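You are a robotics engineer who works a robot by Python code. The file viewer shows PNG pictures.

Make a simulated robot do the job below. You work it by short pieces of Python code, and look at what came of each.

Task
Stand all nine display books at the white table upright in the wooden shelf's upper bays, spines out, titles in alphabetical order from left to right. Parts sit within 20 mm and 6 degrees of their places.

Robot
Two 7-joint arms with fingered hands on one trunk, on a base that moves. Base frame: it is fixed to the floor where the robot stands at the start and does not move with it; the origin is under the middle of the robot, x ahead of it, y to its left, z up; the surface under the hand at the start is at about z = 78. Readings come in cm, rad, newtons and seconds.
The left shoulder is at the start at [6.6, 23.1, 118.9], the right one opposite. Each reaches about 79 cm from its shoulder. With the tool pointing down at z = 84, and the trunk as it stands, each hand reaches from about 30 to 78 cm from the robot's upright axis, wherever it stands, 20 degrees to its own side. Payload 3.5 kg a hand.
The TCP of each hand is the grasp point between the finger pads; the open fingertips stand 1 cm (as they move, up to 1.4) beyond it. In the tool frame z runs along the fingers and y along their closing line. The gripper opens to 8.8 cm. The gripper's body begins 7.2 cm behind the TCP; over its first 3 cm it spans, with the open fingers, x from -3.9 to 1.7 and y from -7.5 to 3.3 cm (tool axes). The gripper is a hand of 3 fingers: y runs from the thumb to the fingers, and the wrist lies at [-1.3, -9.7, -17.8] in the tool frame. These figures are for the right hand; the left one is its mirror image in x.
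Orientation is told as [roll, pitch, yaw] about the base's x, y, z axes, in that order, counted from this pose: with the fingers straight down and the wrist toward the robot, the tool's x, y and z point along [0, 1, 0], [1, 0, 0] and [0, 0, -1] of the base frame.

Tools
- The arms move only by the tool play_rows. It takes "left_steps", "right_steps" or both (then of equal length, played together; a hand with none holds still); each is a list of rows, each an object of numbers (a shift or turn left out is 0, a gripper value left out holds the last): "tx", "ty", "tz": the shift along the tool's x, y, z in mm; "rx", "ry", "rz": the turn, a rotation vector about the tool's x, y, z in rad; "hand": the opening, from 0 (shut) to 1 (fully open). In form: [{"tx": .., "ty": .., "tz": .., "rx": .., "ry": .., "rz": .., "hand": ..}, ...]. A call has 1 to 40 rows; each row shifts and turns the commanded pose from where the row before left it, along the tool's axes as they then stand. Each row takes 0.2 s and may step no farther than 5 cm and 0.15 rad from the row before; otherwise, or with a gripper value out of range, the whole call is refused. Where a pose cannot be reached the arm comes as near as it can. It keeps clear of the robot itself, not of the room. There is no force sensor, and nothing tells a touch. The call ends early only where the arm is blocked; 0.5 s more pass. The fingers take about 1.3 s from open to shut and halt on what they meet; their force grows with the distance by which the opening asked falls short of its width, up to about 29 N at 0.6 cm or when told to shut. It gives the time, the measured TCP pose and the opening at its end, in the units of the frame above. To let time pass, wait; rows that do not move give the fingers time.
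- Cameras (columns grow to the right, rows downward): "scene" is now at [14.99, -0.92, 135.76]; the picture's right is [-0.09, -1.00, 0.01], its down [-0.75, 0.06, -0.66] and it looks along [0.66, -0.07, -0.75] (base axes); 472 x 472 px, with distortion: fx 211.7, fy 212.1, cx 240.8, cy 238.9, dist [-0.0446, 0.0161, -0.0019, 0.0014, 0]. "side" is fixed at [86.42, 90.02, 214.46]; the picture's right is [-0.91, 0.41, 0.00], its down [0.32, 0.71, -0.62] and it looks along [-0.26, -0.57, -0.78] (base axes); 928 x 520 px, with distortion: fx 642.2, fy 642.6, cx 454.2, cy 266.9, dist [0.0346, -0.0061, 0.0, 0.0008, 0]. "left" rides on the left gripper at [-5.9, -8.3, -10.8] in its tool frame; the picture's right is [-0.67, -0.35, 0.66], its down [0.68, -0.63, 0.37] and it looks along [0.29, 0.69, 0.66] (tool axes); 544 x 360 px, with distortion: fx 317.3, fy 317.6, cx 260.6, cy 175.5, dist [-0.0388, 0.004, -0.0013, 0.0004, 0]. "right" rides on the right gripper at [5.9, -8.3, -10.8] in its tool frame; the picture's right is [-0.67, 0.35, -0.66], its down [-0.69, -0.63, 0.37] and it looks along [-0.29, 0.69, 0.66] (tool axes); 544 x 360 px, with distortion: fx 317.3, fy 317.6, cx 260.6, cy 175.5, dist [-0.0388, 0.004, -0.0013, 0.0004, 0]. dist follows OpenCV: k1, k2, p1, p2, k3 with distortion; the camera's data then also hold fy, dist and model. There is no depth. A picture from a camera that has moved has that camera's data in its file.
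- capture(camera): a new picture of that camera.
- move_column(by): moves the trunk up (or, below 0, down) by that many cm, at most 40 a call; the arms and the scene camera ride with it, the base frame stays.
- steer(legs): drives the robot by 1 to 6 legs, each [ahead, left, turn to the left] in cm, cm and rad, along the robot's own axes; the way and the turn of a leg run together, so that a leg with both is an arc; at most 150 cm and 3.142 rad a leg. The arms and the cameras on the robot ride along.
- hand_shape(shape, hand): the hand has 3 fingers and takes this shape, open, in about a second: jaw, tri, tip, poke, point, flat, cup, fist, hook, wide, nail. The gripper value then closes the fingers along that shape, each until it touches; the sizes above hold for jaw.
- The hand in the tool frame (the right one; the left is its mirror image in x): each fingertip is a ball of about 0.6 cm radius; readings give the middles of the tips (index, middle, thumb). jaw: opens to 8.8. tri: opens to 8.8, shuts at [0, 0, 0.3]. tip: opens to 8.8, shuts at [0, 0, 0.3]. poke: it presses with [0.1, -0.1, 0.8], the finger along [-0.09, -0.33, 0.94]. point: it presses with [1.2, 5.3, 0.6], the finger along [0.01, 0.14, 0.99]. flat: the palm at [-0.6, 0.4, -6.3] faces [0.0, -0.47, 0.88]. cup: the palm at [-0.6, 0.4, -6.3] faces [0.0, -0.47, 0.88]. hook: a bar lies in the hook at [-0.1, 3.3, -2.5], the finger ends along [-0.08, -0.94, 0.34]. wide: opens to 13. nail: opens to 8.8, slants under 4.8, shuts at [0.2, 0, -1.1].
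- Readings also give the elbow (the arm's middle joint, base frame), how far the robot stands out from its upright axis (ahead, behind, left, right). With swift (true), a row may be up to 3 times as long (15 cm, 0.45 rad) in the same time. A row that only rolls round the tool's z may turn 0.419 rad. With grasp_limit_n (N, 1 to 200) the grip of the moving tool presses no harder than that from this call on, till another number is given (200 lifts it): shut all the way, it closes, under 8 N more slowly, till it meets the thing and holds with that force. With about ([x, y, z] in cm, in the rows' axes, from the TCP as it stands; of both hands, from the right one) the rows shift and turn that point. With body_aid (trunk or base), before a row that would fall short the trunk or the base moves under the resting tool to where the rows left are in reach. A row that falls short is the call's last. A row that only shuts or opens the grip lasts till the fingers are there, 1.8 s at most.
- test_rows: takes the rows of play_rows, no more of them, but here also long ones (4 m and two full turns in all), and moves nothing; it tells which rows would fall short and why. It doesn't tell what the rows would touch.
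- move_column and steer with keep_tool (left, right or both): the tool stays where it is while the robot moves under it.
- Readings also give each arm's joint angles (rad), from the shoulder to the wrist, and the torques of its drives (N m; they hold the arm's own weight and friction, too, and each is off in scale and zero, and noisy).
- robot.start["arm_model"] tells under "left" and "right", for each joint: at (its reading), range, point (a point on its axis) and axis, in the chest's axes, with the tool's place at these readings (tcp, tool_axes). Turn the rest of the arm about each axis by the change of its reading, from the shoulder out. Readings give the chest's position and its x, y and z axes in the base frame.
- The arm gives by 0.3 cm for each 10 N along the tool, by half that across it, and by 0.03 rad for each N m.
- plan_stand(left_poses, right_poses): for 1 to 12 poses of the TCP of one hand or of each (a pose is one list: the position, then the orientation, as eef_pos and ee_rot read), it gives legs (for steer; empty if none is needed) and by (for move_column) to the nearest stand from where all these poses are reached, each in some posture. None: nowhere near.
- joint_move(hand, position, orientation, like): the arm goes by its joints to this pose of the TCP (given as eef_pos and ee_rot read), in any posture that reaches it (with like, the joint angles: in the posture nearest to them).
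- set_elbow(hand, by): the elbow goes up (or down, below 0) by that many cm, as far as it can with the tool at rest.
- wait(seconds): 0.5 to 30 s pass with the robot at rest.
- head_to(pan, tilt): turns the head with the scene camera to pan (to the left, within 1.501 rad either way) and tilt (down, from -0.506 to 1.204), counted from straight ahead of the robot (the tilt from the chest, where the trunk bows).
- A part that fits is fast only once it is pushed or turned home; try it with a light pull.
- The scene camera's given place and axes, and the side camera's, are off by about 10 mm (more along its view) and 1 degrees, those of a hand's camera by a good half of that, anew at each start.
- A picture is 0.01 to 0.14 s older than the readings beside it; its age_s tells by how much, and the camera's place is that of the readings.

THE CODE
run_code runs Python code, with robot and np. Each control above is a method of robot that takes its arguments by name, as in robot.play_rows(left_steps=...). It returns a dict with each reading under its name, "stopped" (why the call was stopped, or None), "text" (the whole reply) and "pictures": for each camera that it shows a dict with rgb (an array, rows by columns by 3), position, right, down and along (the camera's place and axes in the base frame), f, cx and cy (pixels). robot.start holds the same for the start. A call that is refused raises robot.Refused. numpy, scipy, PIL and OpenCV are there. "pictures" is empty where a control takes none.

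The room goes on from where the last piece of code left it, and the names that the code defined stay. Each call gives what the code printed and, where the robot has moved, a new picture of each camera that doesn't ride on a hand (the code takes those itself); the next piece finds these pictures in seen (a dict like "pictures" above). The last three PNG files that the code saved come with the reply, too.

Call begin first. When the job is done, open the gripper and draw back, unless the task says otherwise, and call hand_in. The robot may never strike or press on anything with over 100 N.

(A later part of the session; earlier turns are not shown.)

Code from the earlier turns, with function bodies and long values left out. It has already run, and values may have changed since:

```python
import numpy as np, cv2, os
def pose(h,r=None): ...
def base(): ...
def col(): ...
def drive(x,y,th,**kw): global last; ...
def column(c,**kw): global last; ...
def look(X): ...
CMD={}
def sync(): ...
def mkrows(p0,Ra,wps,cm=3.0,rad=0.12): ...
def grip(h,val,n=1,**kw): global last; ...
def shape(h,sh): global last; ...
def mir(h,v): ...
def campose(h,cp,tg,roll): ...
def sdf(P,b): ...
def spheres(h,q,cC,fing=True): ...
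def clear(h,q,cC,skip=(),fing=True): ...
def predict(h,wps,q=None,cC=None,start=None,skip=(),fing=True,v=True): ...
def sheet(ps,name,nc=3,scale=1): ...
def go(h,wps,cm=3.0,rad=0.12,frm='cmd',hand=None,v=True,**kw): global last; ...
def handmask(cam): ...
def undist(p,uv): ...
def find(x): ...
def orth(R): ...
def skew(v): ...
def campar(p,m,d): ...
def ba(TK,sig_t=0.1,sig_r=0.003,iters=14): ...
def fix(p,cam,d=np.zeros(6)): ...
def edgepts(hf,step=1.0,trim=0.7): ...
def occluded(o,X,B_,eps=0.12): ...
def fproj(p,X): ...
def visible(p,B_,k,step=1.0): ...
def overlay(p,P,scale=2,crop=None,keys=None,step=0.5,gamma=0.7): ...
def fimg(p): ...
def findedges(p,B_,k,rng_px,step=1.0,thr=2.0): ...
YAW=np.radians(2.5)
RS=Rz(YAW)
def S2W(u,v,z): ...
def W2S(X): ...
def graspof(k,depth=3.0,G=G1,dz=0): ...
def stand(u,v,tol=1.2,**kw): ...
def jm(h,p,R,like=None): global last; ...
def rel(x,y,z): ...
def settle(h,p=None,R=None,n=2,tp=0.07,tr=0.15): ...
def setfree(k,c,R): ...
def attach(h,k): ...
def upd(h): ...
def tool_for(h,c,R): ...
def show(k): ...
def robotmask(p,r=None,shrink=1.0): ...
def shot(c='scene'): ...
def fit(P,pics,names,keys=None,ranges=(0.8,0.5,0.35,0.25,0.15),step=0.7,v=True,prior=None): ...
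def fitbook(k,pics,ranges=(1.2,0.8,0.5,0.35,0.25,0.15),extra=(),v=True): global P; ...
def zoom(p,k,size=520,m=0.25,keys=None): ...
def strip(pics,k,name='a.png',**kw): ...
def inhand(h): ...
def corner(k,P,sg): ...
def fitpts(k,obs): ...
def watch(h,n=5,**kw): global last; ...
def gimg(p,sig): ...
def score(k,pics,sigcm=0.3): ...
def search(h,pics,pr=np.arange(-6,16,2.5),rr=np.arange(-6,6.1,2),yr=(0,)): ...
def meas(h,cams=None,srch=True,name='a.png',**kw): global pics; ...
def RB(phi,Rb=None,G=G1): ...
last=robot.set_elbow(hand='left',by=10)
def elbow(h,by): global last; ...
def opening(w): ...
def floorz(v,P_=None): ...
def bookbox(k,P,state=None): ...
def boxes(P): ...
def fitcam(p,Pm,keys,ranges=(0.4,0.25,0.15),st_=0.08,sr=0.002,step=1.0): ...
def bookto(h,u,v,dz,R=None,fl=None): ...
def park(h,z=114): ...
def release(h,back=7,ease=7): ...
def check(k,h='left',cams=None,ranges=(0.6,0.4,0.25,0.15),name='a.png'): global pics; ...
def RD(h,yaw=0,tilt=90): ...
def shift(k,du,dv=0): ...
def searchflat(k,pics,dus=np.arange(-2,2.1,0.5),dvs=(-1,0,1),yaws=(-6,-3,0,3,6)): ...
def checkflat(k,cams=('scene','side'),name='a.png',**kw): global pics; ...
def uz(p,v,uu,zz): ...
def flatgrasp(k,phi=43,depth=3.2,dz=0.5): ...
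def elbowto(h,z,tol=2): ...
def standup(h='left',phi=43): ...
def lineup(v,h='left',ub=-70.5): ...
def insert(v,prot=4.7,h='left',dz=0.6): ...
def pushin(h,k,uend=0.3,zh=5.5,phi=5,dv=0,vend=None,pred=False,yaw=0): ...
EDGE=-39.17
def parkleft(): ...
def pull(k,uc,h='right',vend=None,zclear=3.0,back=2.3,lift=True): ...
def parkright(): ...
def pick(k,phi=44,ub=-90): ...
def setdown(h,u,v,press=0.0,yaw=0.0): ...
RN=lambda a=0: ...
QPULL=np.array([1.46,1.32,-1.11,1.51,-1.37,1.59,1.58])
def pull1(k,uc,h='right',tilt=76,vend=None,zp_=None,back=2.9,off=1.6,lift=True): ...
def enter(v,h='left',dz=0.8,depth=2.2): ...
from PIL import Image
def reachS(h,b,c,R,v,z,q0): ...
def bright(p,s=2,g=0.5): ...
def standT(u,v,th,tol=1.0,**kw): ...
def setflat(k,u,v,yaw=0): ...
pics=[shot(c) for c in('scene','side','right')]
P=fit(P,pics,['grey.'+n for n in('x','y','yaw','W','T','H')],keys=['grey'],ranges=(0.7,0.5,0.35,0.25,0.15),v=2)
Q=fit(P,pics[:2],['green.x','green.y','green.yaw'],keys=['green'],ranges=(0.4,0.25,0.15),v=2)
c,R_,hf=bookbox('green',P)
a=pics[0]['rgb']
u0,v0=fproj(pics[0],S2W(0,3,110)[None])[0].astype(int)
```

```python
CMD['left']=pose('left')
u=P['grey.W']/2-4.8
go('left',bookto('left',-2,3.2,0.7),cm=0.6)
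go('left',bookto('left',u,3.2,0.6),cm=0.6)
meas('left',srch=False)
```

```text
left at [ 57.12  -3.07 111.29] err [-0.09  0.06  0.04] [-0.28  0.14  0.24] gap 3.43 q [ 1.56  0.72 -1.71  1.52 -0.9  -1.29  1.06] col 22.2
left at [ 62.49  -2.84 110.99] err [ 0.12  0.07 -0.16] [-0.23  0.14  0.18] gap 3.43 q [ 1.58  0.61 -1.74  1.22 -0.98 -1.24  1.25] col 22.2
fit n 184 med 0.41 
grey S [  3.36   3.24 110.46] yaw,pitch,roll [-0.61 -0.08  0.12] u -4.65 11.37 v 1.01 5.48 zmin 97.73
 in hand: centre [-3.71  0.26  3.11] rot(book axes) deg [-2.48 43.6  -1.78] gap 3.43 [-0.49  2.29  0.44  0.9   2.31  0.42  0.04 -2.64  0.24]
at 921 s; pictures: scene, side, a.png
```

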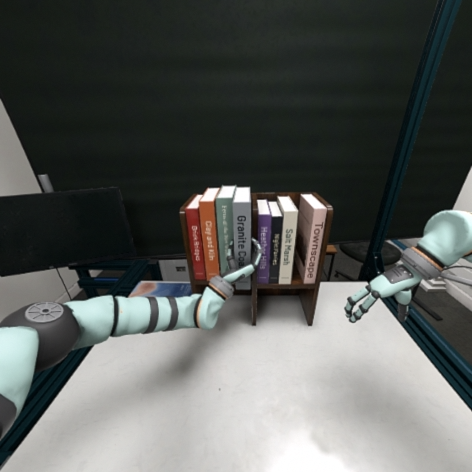

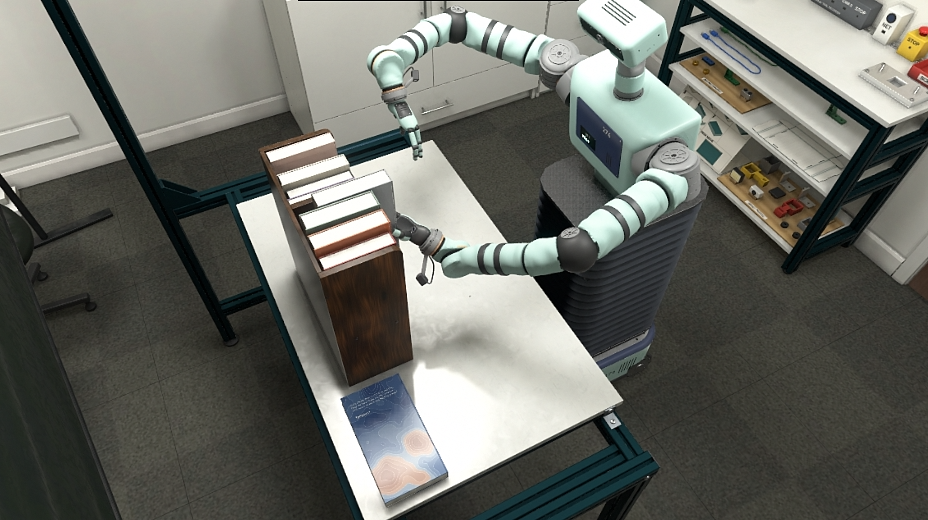

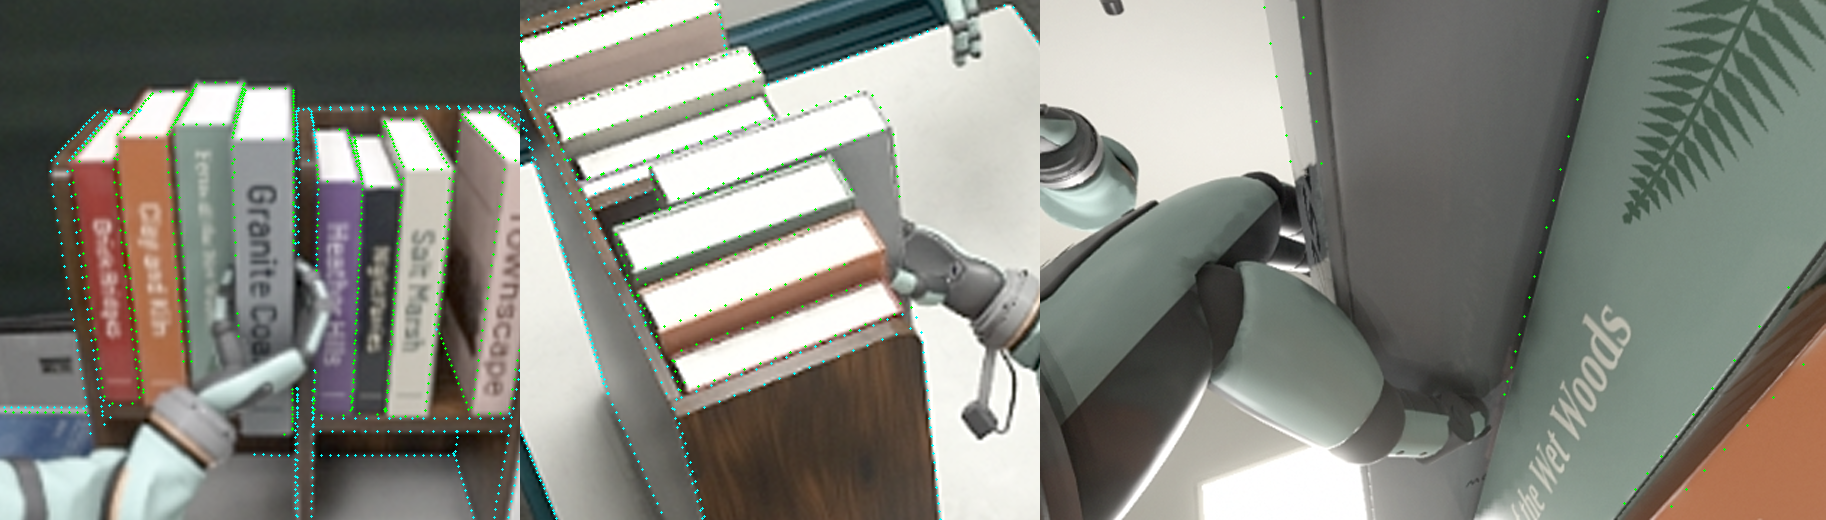

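```python
setdown('left',u,3.2,0,0.5)
release('left')
check('grey',name='b.png')
pushin('left','grey',uend=0.35,dv=-0.1)
check('grey')
```

```text
left settled S [ -1.77   3.15 110.71] err [-0.12 -0.05 -0.06] [ 0.12 -0.08 -0.25] q [ 1.57  0.6  -1.74  1.22 -0.96 -1.24  1.22]
grey S [  2.98   3.14 109.97] yaw,pitch,roll [ 0.65 -0.14  0.12] u -5.04 11.0 v 0.91 5.38 zmin 97.24
left gap 6.23 [-0.49  3.49  0.44  0.99  3.48  0.41  0.09 -3.65  0.31] None
left at [ 55.32  -3.34 110.21] err [ 0.01 -0.05 -0.11] [ 0.18 -0.25  0.07] gap 6.24 q [ 1.56  0.77 -1.7   1.68 -0.75 -1.25  0.92] col 22.2
fit n 222 med 0.52 
grey S [  3.34   3.23 109.87] yaw,pitch,roll [1.56 0.   0.  ] u -4.68 11.36 v 0.89 5.57 zmin 97.16
left gap 0.83 [-0.46  0.86  0.26  0.99  1.07  0.26  0.02 -1.03  0.15] None
left settled S [ -8.05   3.17 102.74] err [-0.04  0.25  0.08] [ 0.06  0.01 -0.05] q [ 1.6   0.82 -1.72  1.78 -0.4  -0.97  0.94]
left at [ 62.43  -2.73 102.7 ] err [0.09 0.32 0.04] [ 0.06  0.01 -0.05] gap 0.55 q [ 1.6   0.73 -1.7   1.49 -0.59 -0.77  1.07] col 22.2
fit n 203 med 0.59 
grey S [  7.73   3.09 109.87] yaw,pitch,roll [0.64 0.   0.  ] u -0.26 15.72 v 0.88 5.3 zmin 97.16
at 940 s; pictures: scene, side, b.png, a.png
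```

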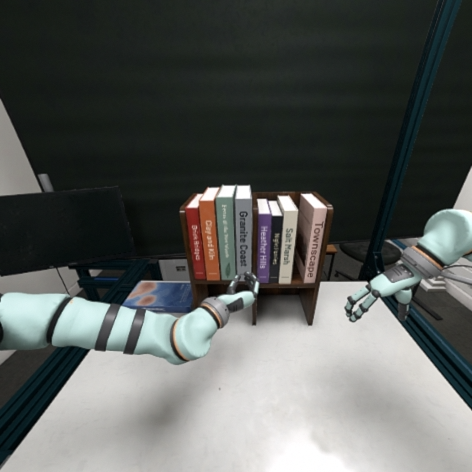

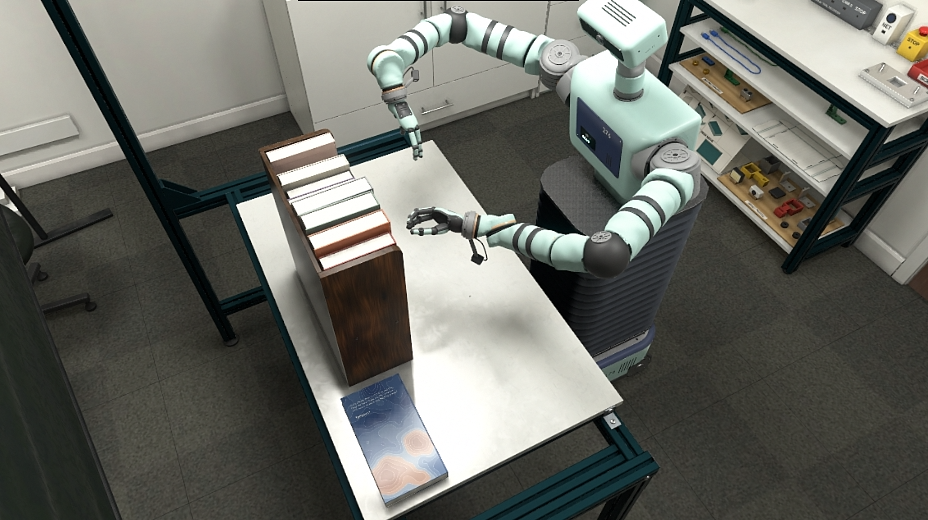

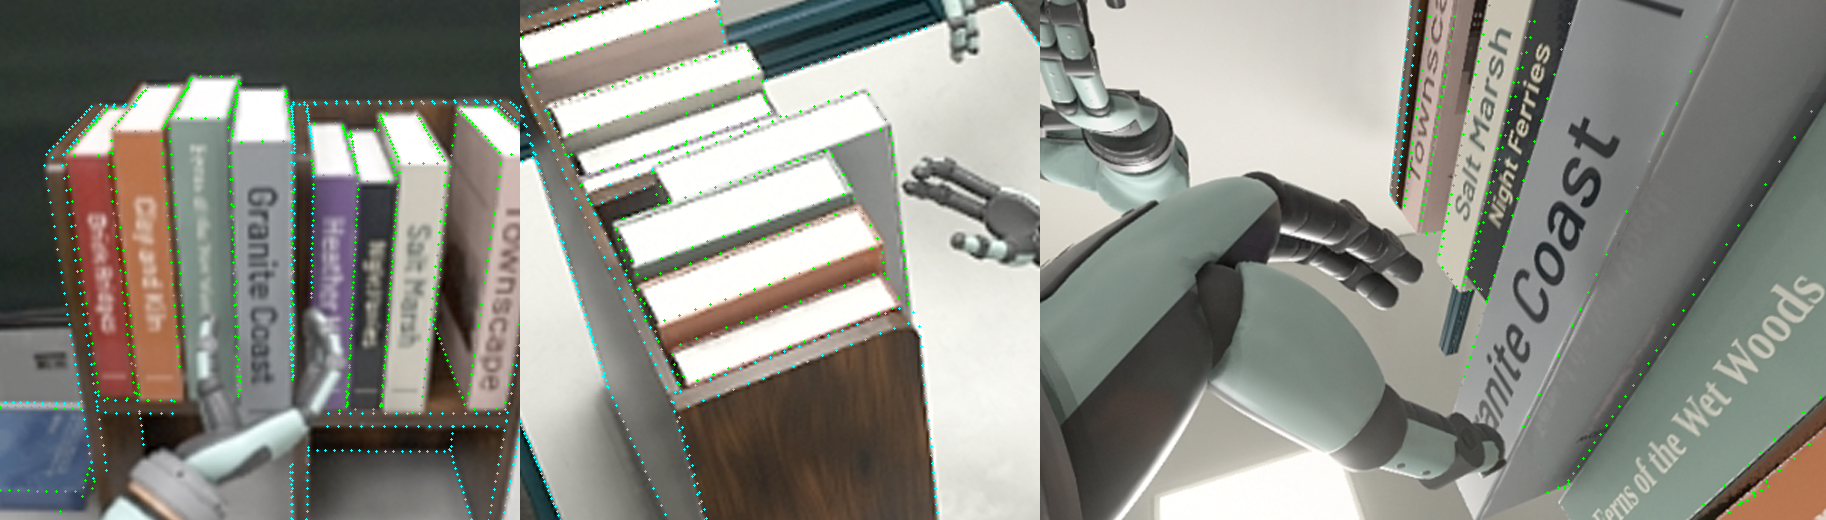

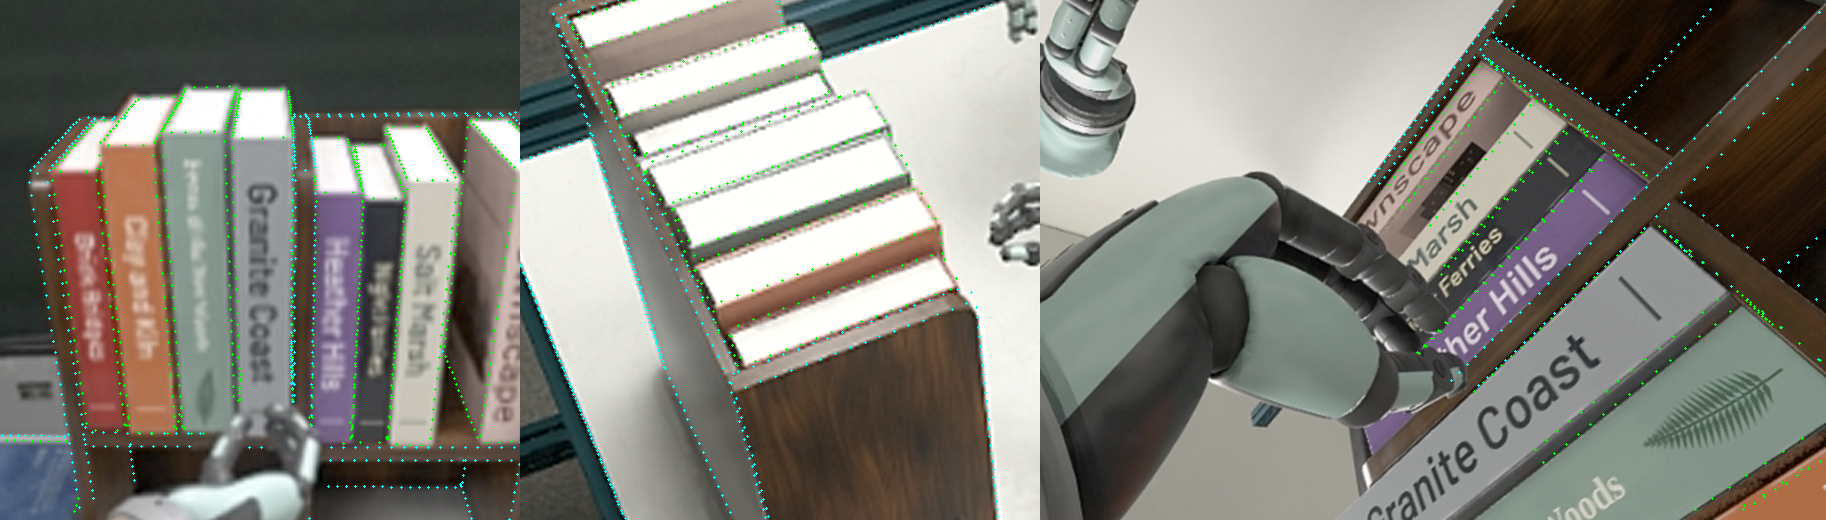

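```python
go('left',(S2W(-16,3.2,108),RB(12)),cm=2.5,v=False)
parkleft()
stand(-88,28)
jm('left',rel(51,25,104),RD('left'),like=QPULL)
predict('right',[(rel(50,-25,116),RD('right',0,70))])
go('right',[(rel(50,-25,116),RD('right',0,70))],cm=3)
standT(-82,31,-45)
predict('left',[(S2W(-30,36.5,104),RD('left',2.5,80))])
go('left',[(S2W(-30,36.5,104),RD('left',2.5,80))],cm=3,rad=0.08,hand=1.0)
look(S2W(10,50,90))
print(last['left_elbow'],W2S(pose('right')[0]),W2S(pose('left')[0]))
```

```text
left parked [ 1.49  1.61 -1.75  2.29 -0.95 -1.01  1.19]
stand [-87.77  28.48] 0.037
jm left err [-0.   -0.07  0.04] [-0.17  0.05  0.01] q [ 1.43  1.31 -1.1   1.53 -1.37  1.56  1.61] el [-0.62, 66.55, 119.7]
  -> [ 26.05  -4.62 116.  ] e 0.0 marg 0.8 q6 1.49 (27.7, 'fing', 'table') [ 1.51  1.49 -0.91  1.71 -1.4   1.49  1.66]
right at [ 26.02  -4.58 116.07] err [-0.03  0.04  0.07] [-0.    0.12 -0.2 ] gap 8.19 q [ 1.52  1.49 -0.88  1.72 -1.41  1.52  1.68] col 22.1
stand [-82.03  30.78] -46.4
  -> [ 32.53  29.05 104.  ] e 0.01 marg 0.07 q6 0.7 (16.4, 'wrist', 'shelf') [ 1.14  2.5  -1.26  2.33 -0.89  0.7   2.01]
left at [ 32.37  28.82 104.14] err [-0.16 -0.23  0.14] [-0.2  -0.33 -0.26] gap 8.32 q [ 1.18  2.5  -1.28  2.34 -0.91  0.71  2.02] col 22.4
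[10.12, 57.69, 130.87] [-66.3  -22.51 116.05] [-30.21  36.3  104.13]
at 962 s; pictures: scene, side
```

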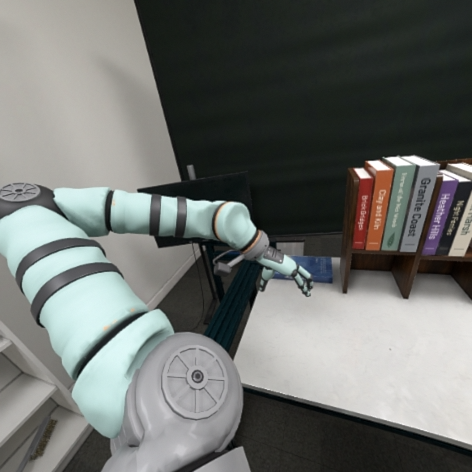

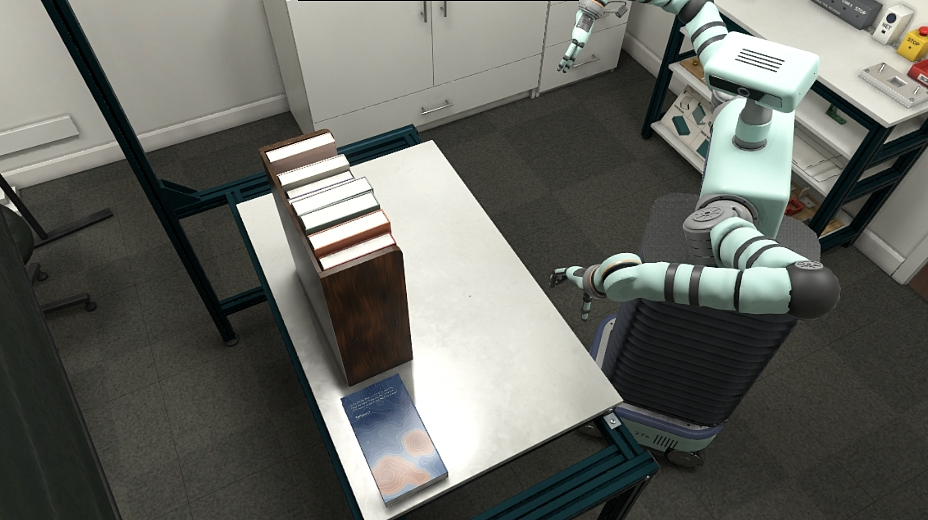

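```python
b=base();X=S2W(-66.5,31,0);drive(X[0],X[1],b[2]);sync();print(W2S([*base()[:2],0]),np.degrees(base()[2]-YAW))
b=base();X=S2W(-64.3,31,0);drive(X[0],X[1],b[2]);sync();print(W2S([*base()[:2],0]),np.degrees(base()[2]-YAW))
R=RD('left',2.5,74)
predict('left',[(S2W(5,36.6,104),R)])
go('left',[(S2W(5,36.6,104),R)],cm=2.5,rad=0.06)
column(9);sync()
print(col(),W2S(pose('right')[0]),W2S(pose('left')[0]),last['left_joint angles'],last['left_elbow'],last['chest position'])
look(S2W(10,33,80))
checkflat('blue',cams=('scene','side','left'),dus=(-0.5,0,0.5),dvs=(0,),yaws=(-1,0,1))
```

```text
[-66.82  31.47   0.  ] -46.96152490215188
[-63.52  30.42   0.  ] -47.076116461178046
  -> [ 67.49  30.68 104.  ] e 0.0 marg 0.16 q6 0.73 (10.2, 'fing', 'shelf') [ 1.16  2.1  -1.27  1.7  -0.97  0.89  1.75]
left at [ 67.25  30.62 103.9 ] err [-0.24 -0.06 -0.1 ] [0.03 0.3  0.26] gap 8.32 q [ 1.12  2.11 -1.24  1.71 -0.94  0.88  1.74] col 22.3
9.0 [-48.54 -22.77 102.88] [ 4.66 36.55 90.87] [0.846, 2.496, -1.108, 1.831, -0.246, 0.822, 1.227] [36.65, 47.88, 119.19] [4.09, 16.42, 99.66]
fit n 399 med 0.71 
blue S [12.5  36.5  79.47] yaw,pitch,roll [-0.35  0.   90.  ] u 5.18 19.83 v 23.29 49.7 zmin 77.97
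at 973 s; pictures: scene, side, a.png
```

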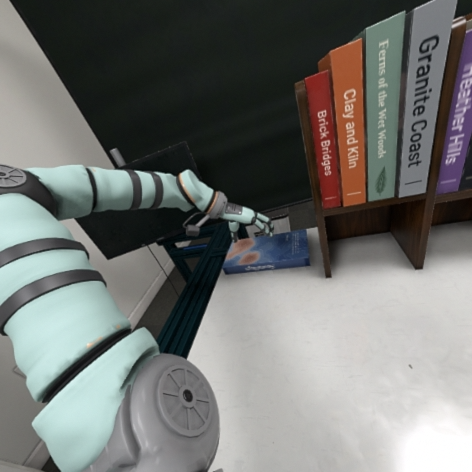

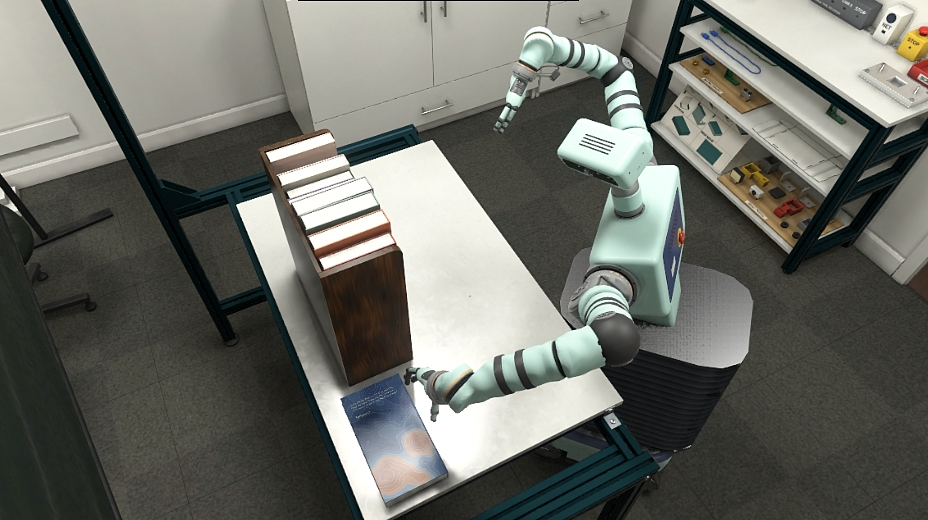

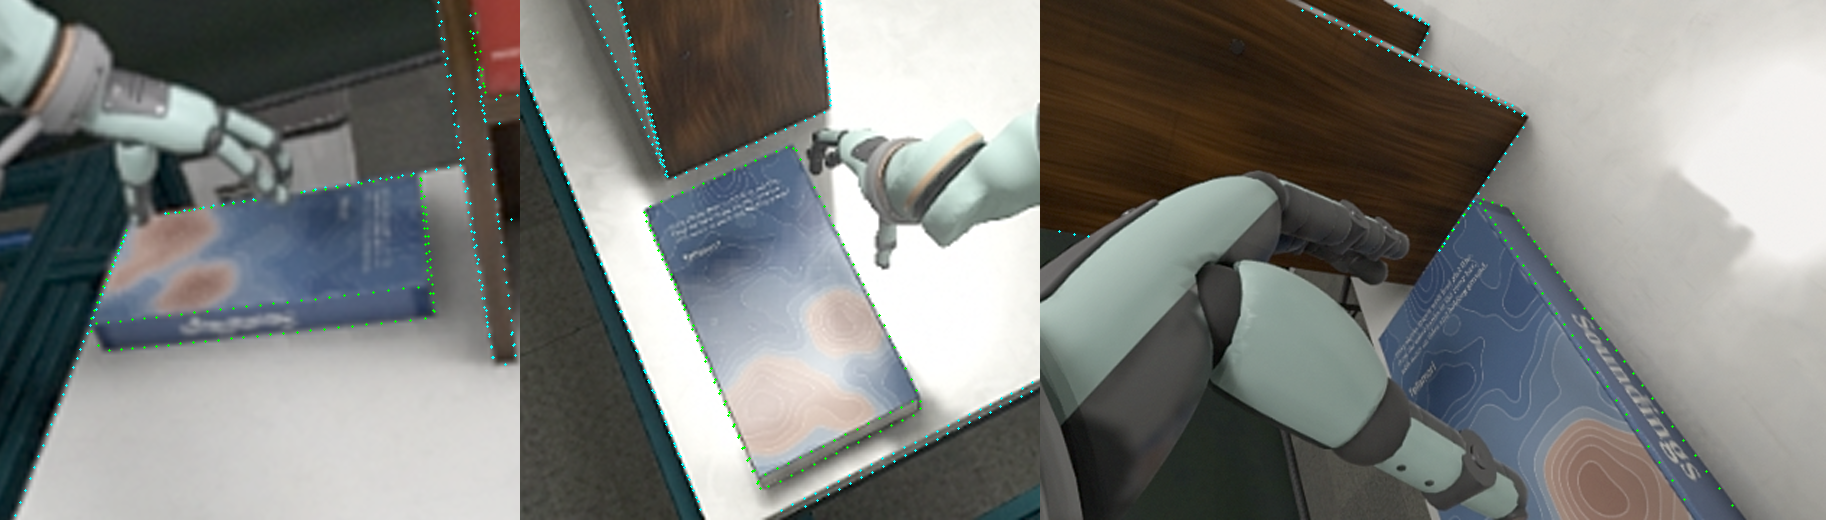

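```python
R=RD('left',2.5-0.3,74)
wps=[(S2W(15,36.5,86.5),R),(S2W(22.6,36.5,83.2),R),(S2W(22.7,36.5,79.8),R),(S2W(0,36.2,79.8),R)]
predict('left',wps,fing=False)
rows,_=mkrows(*CMD['left'],wps,3,0.1)
t=robot.test_rows(left_steps=rows)['text'];print(t[:600]);assert 'every row' in t
go('left',wps[:2],cm=1.5,hand=1.0);settle('left',n=1)
pics=[shot(c) for c in('scene','side','left')];strip(pics,'blue','a.png')
```

```text
-> [77.48 31.02 86.5 ] e 0.01 marg 0.2 q6 0.85 (10.8, 'palm', 'books2') [ 0.62  2.09 -0.81  1.32 -0.53  1.    1.27]
  -> [85.08 31.35 83.2 ] e 0.0 marg 0.62 q6 1.1 (7.6, 'palm', 'books2') [ 0.96  1.61 -0.63  0.72 -1.29  1.42  1.21]
  -> [85.18 31.35 79.8 ] e 0.0 marg 0.67 q6 1.36 (4.2, 'palm', 'books2') [ 0.9   1.56 -0.62  0.7  -1.25  1.36  1.19]
  -> [62.51 30.06 79.8 ] e 0.02 marg 0.13 q6 0.49 (4.1, 'palm', 'books2') [ 0.58  2.43 -1.15  2.07  0.44  0.49  0.62]
every row is in reach
left fingertips at the last pose, as now bent (base frame): [[62.5, 25.0, 79.3], [64.0, 25.2, 79.6], [62.2, 35.0, 79.6]]
left at [85.32 31.4  83.1 ] err [ 0.24  0.05 -0.1 ] [-0.11 -0.05 -0.19] gap 8.32 q [ 0.99  1.62 -0.7   0.7  -1.24  1.42  1.18] col 9.0
left settled S [22.67 36.35 83.11] err [ 0.07 -0.15 -0.09] [ 0.45  0.17 -0.13] q [ 0.98  1.63 -0.7   0.73 -1.24  1.41  1.21]
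at 980 s; pictures: scene, side, a.png
```

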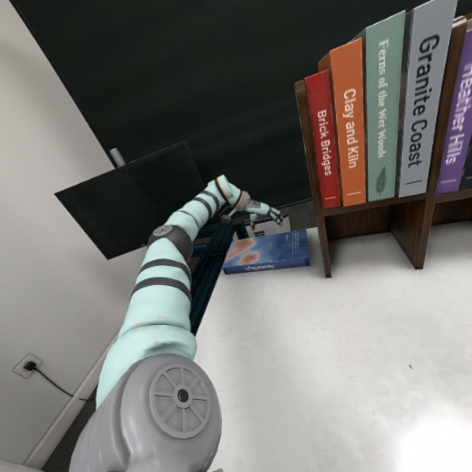

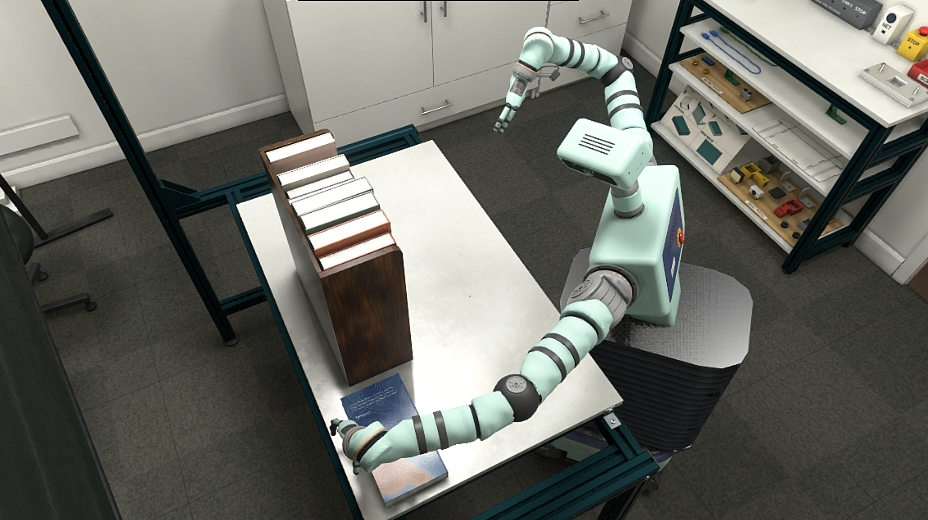

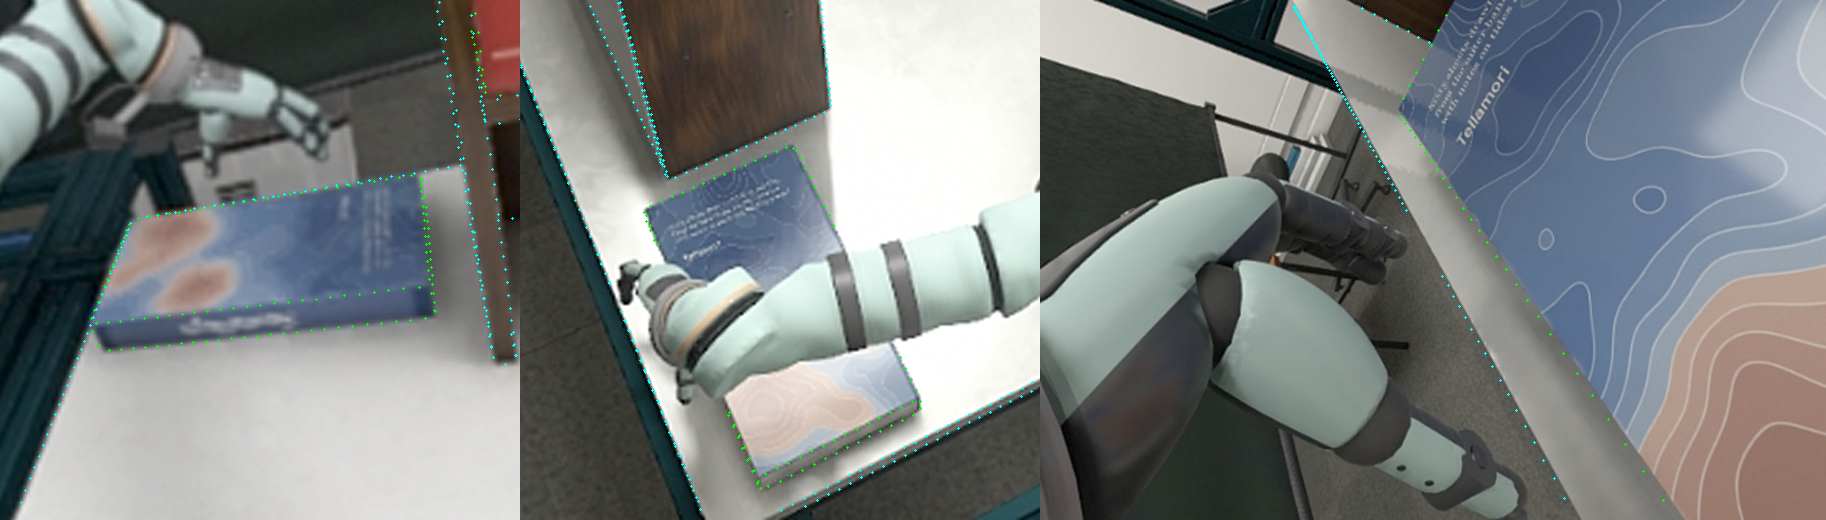

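```python
go('left',(S2W(22.7,36.5,79.8),R),cm=0.8)
go('left',(S2W(21.0,36.5,79.8),R),cm=0.5,v=False)
R1=RD('left',2.5,78)
go('left',(S2W(10.0,36.5,79.8),R1),cm=0.7,rad=0.03)
setflat('blue',10-1.0-7.25,36.5,0)
checkflat('blue',cams=('scene','side','left'),dus=(-0.5,0,0.5),dvs=(0,),yaws=(-1.5,0,1.5))
print(last['left_elbow'])
```

```text
left at [85.16 31.17 79.6 ] err [-0.02 -0.18 -0.2 ] [ 0.44  0.28 -0.24] gap 8.32 q [ 0.9   1.59 -0.68  0.74 -1.18  1.33  1.2 ] col 9.0
left at [72.36 30.71 79.85] err [-0.13 -0.09  0.05] [ 0.13 -0.14  0.32] gap 8.24 q [ 0.43  2.19 -0.9   1.58 -0.09  0.77  1.05] col 9.0
fit n 298 med 0.44 
blue S [ 1.3  36.56 79.47] yaw,pitch,roll [-0.04  0.   90.  ] u -5.96 8.55 v 23.4 49.73 zmin 77.97
[45.03, 46.09, 113.57]
at 988 s; pictures: scene, side, a.png
```

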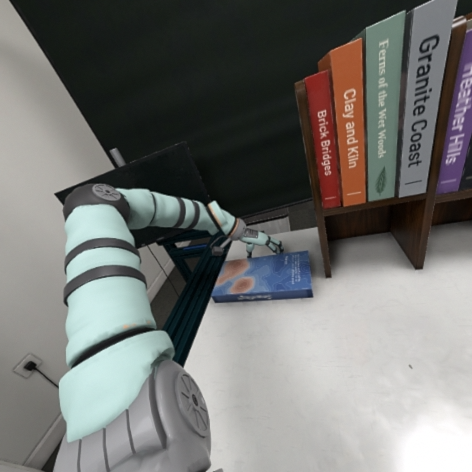

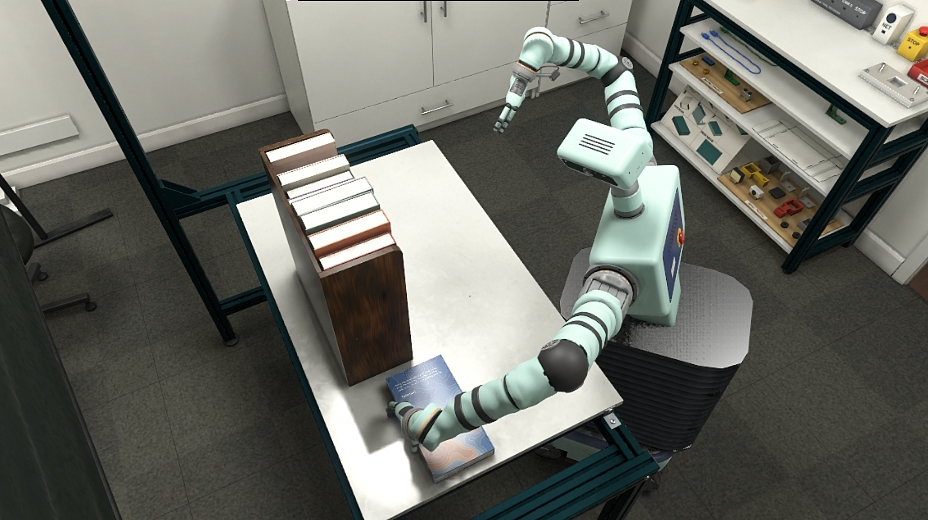

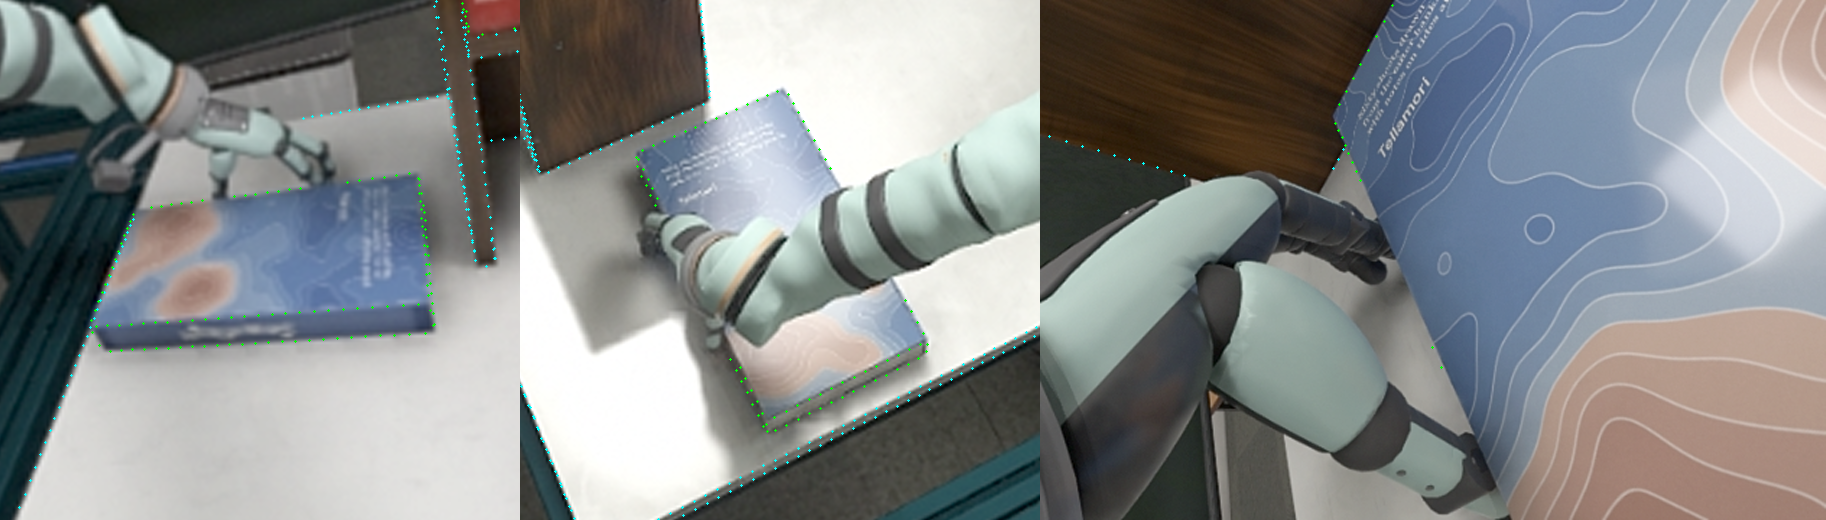

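```python
go('left',(S2W(-4.0,36.0,79.8),R1),cm=0.7,rad=0.03)
p=CMD['left'][0];go('left',[(p+RS@[1.2,0,0],R1),(p+RS@[1.2,0,5],R1)],cm=1.5)
column(22);sync()
print(col(),W2S(pose('right')[0]),W2S(pose('left')[0]),last['left_joint angles'],last['left_elbow'])
assert col()>20
setflat('blue',-12.7,36.05,0)
b=base();X=S2W(-84,29,0);drive(X[0],X[1],b[2]);sync()
b=base();drive(b[0],b[1],YAW);sync();stand(-84,26)
print(W2S(pose('right')[0]),W2S(pose('left')[0]),last['left_joint angles'])
jm('left',rel(51,25,104),RD('left'),like=QPULL)
look(S2W(-14,34,80))
checkflat('blue',cams=('scene','side'),dus=(-0.5,0,0.5),dvs=(-0.5,0,0.5),yaws=(-1,0,1))
```

```text
left at [58.38 29.57 79.87] err [-0.14 -0.12  0.07] [ 0.   -0.03  0.32] gap 8.77 q [ 0.76  2.48 -1.29  2.2   0.26  0.45  0.81] col 9.0
left at [59.58 29.6  84.83] err [-0.14 -0.14  0.03] [ 0.04  0.2  -0.08] gap 8.77 q [ 0.85  2.56 -1.24  2.15 -0.06  0.6   1.12] col 9.0
22.0 [-48.36 -23.04 115.54] [-2.86 36.01 97.64] [0.243, 2.379, -0.808, 1.998, 0.07, 0.501, 1.147] [36.6, 49.51, 134.47]
stand [-83.89  25.91] 0.041
[-34.01   0.28 115.66] [-45.93  73.94  98.03] [0.243, 2.384, -0.81, 1.997, 0.07, 0.511, 1.148]
jm left err [0.08 0.07 0.08] [0.33 0.3  0.3 ] q [ 1.47  1.33 -1.12  1.54 -1.36  1.58  1.62] el [3.46, 64.24, 119.21]
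fit n 326 med 0.35 
blue S [-12.72  35.75  79.47] yaw,pitch,roll [ 0.5  0.  90. ] u -20.08 -5.36 v 22.53 48.97 zmin 77.97
at 1010 s; pictures: scene, side, a.png
```

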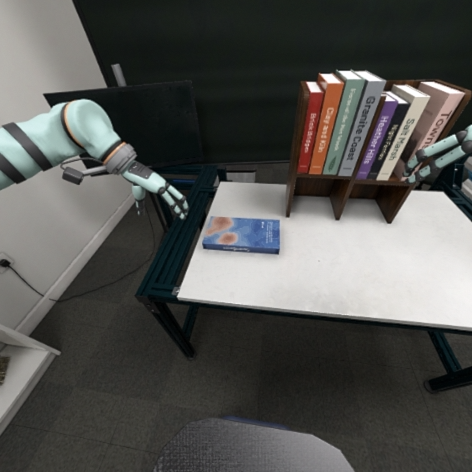

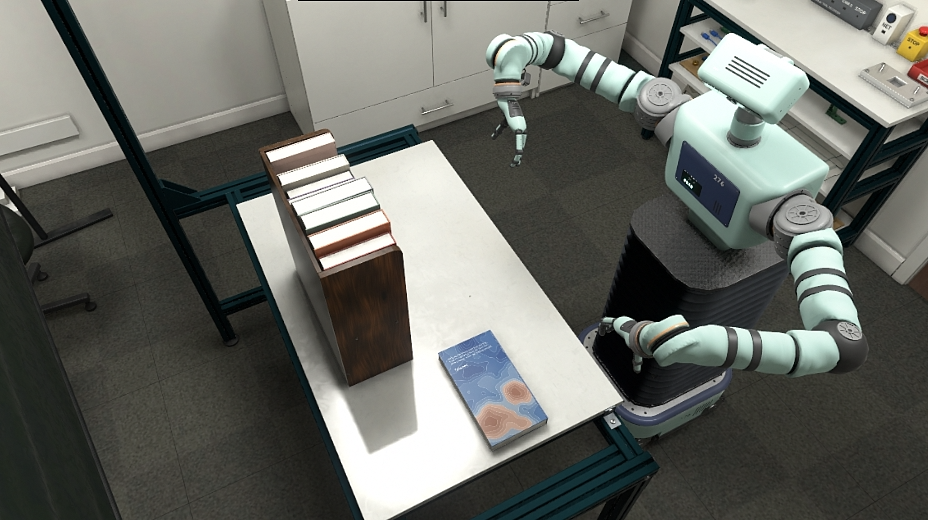

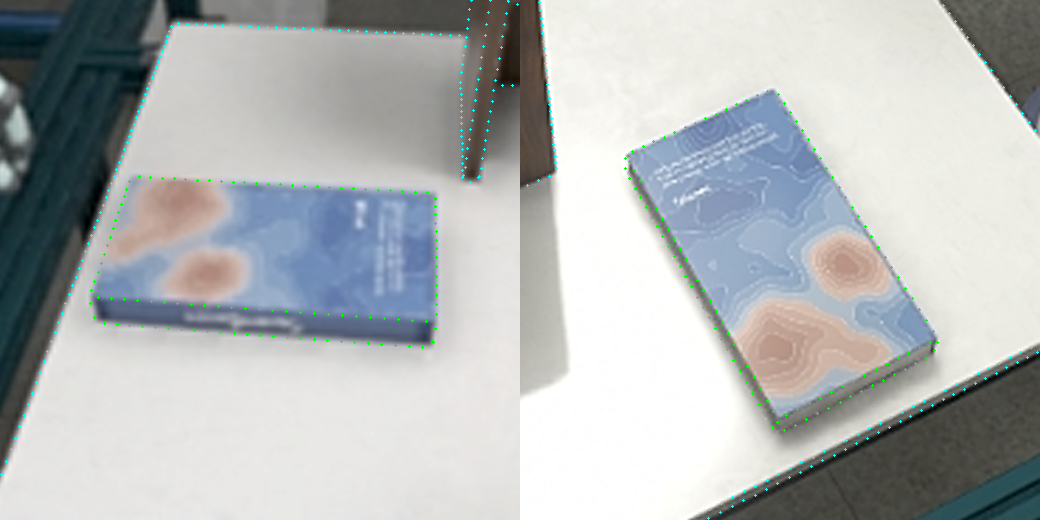

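```python
parkright()
stand(-66.5,24)
R=RD('left',2.5,76)
predict('left',[(S2W(-4.0,35.8,89),R),(S2W(-2.6,35.8,79.8),R),(S2W(-19,33,79.8),R)],fing=False,skip=('books2',))
pull1('blue',-28,h='left',vend=33.2,zp_=79.8,off=1.45)
stand(-78,30)
go('left',(S2W(-22,39,97),RD('left',2.5)),cm=3,v=False)
look(S2W(-28,33,80))
checkflat('blue',cams=('scene','side','left'),dus=(-1,-0.5,0,0.5,1),dvs=(-0.5,0,0.5),yaws=(-1.5,0,1.5))
P=fit(P,pics,['blue.'+n for n in('x','y','yaw','W','T','H')],keys=['blue'],ranges=(0.5,0.35,0.25,0.15),v=2);show('blue');strip(pics,'blue','a.png')
```

```text
right parked [ 1.29  1.26 -0.83  1.54 -1.56  1.72  1.63]
stand [-66.75  23.98] 0.041
  -> [58.53 29.49 89.  ] e 0.0 marg 1.01 q6 1.07 (14.5, 'palm', 'shelf') [ 1.37  0.78 -1.18  1.15 -1.54  1.07  1.7 ]
  -> [59.93 29.55 79.8 ] e 0.01 marg 0.8 q6 1.02 (7.2, 'palm', 'table') [ 1.26  0.59 -1.17  0.83 -1.48  1.02  1.46]
  -> [43.67 26.04 79.8 ] e 0.02 marg 0.6 q6 0.71 (7.2, 'palm', 'table') [ 1.14  0.95 -1.32  1.8  -1.98  0.71  2.41]
left settled S [-2.65 35.85 84.07] err [-0.08  0.1   0.1 ] [0.1  0.2  0.05] q [ 1.31  0.69 -1.18  0.99 -1.52  1.04  1.59]
left at [43.36 26.75 80.13] err [0.   0.53 0.33] [-0.03 -0.33  0.15] gap 8.76 q [ 1.09  0.98 -1.27  1.84 -2.02  0.74  2.4 ] col 22.0
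stand [-77.89  30.03] 0.035
fit n 386 med 0.51 
blue S [-27.77  33.85  79.47] yaw,pitch,roll [-1.05  0.   90.  ] u -35.26 -20.28 v 20.56 47.14 zmin 77.97
fit n 386 med 0.49 blue.x=34.85(±0.01) blue.y=26.47(±0.01) blue.yaw=1.41(±0.05) blue.W=14.38(±0.01) blue.T=3.00(±0.02) blue.H=26.18(±0.02)
blue S [-27.79  33.82  79.47] yaw,pitch,roll [-1.09  0.   90.  ] u -35.23 -20.35 v 20.6 47.04 zmin 77.97
at 1033 s; pictures: scene, side, a.png
```

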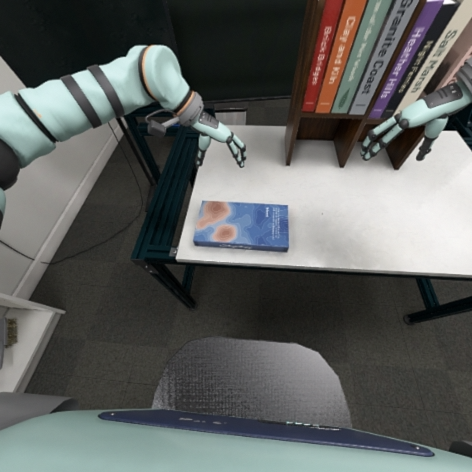

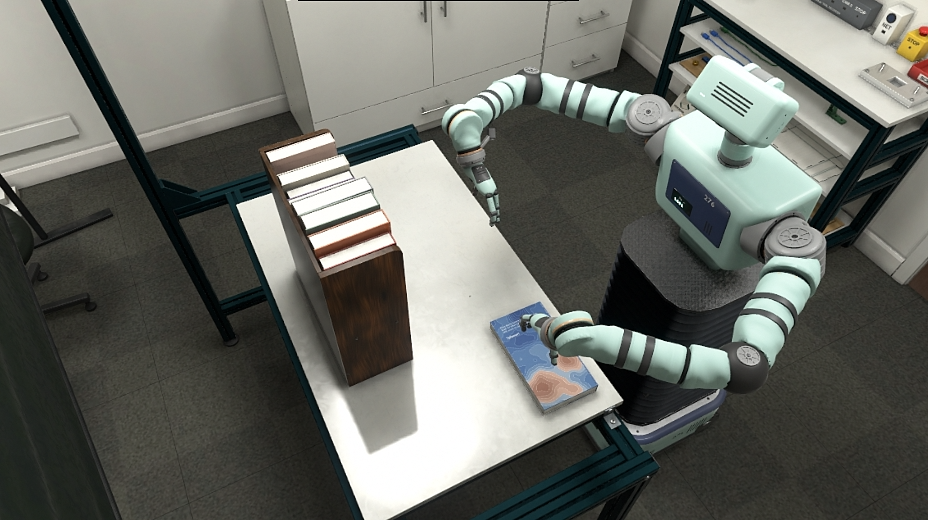

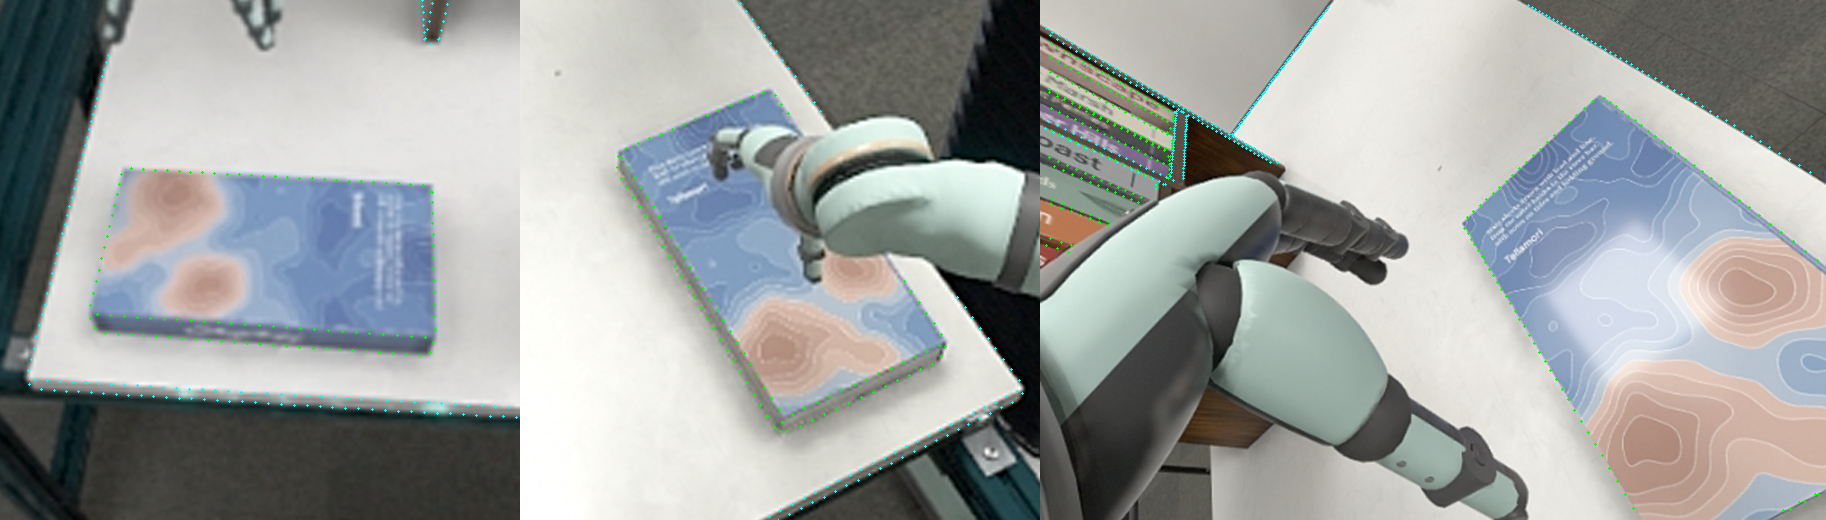

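```python
pull('blue',EDGE-4.95+P['blue.W']/2,h='left')
go('left',(rel(51,22,104),RD('left')),cm=3.5)
look(S2W(-38,33,80))
checkflat('blue',dus=(-0.5,0,0.5),dvs=(-0.5,0,0.5),yaws=(-1.5,0,1.5))
```

```text
left settled S [-18.48  33.69  83.95] err [-0.17 -0.14 -0.02] [-0.13  0.22  0.32] q [ 1.38  0.54 -1.24  0.94 -1.5   1.19  1.74]
left at [33.78 26.25 79.57] err [-0.21 -0.18 -0.15] [0.11 0.01 0.26] gap 8.76 q [ 1.22  0.74 -1.31  1.52 -1.71  0.91  2.22] col 22.0
left at [ 35.1   44.14 103.98] err [-0.08 -0.12 -0.02] [-0.17 -0.12 -0.05] gap 8.76 q [ 1.48  1.28 -1.1   1.57 -1.38  1.53  1.71] col 22.0
fit n 290 med 0.49 
blue S [-37.03  33.6   79.47] yaw,pitch,roll [-0.01  0.   90.  ] u -44.23 -29.84 v 20.51 46.69 zmin 77.97
at 1050 s; pictures: scene, side, a.png
```

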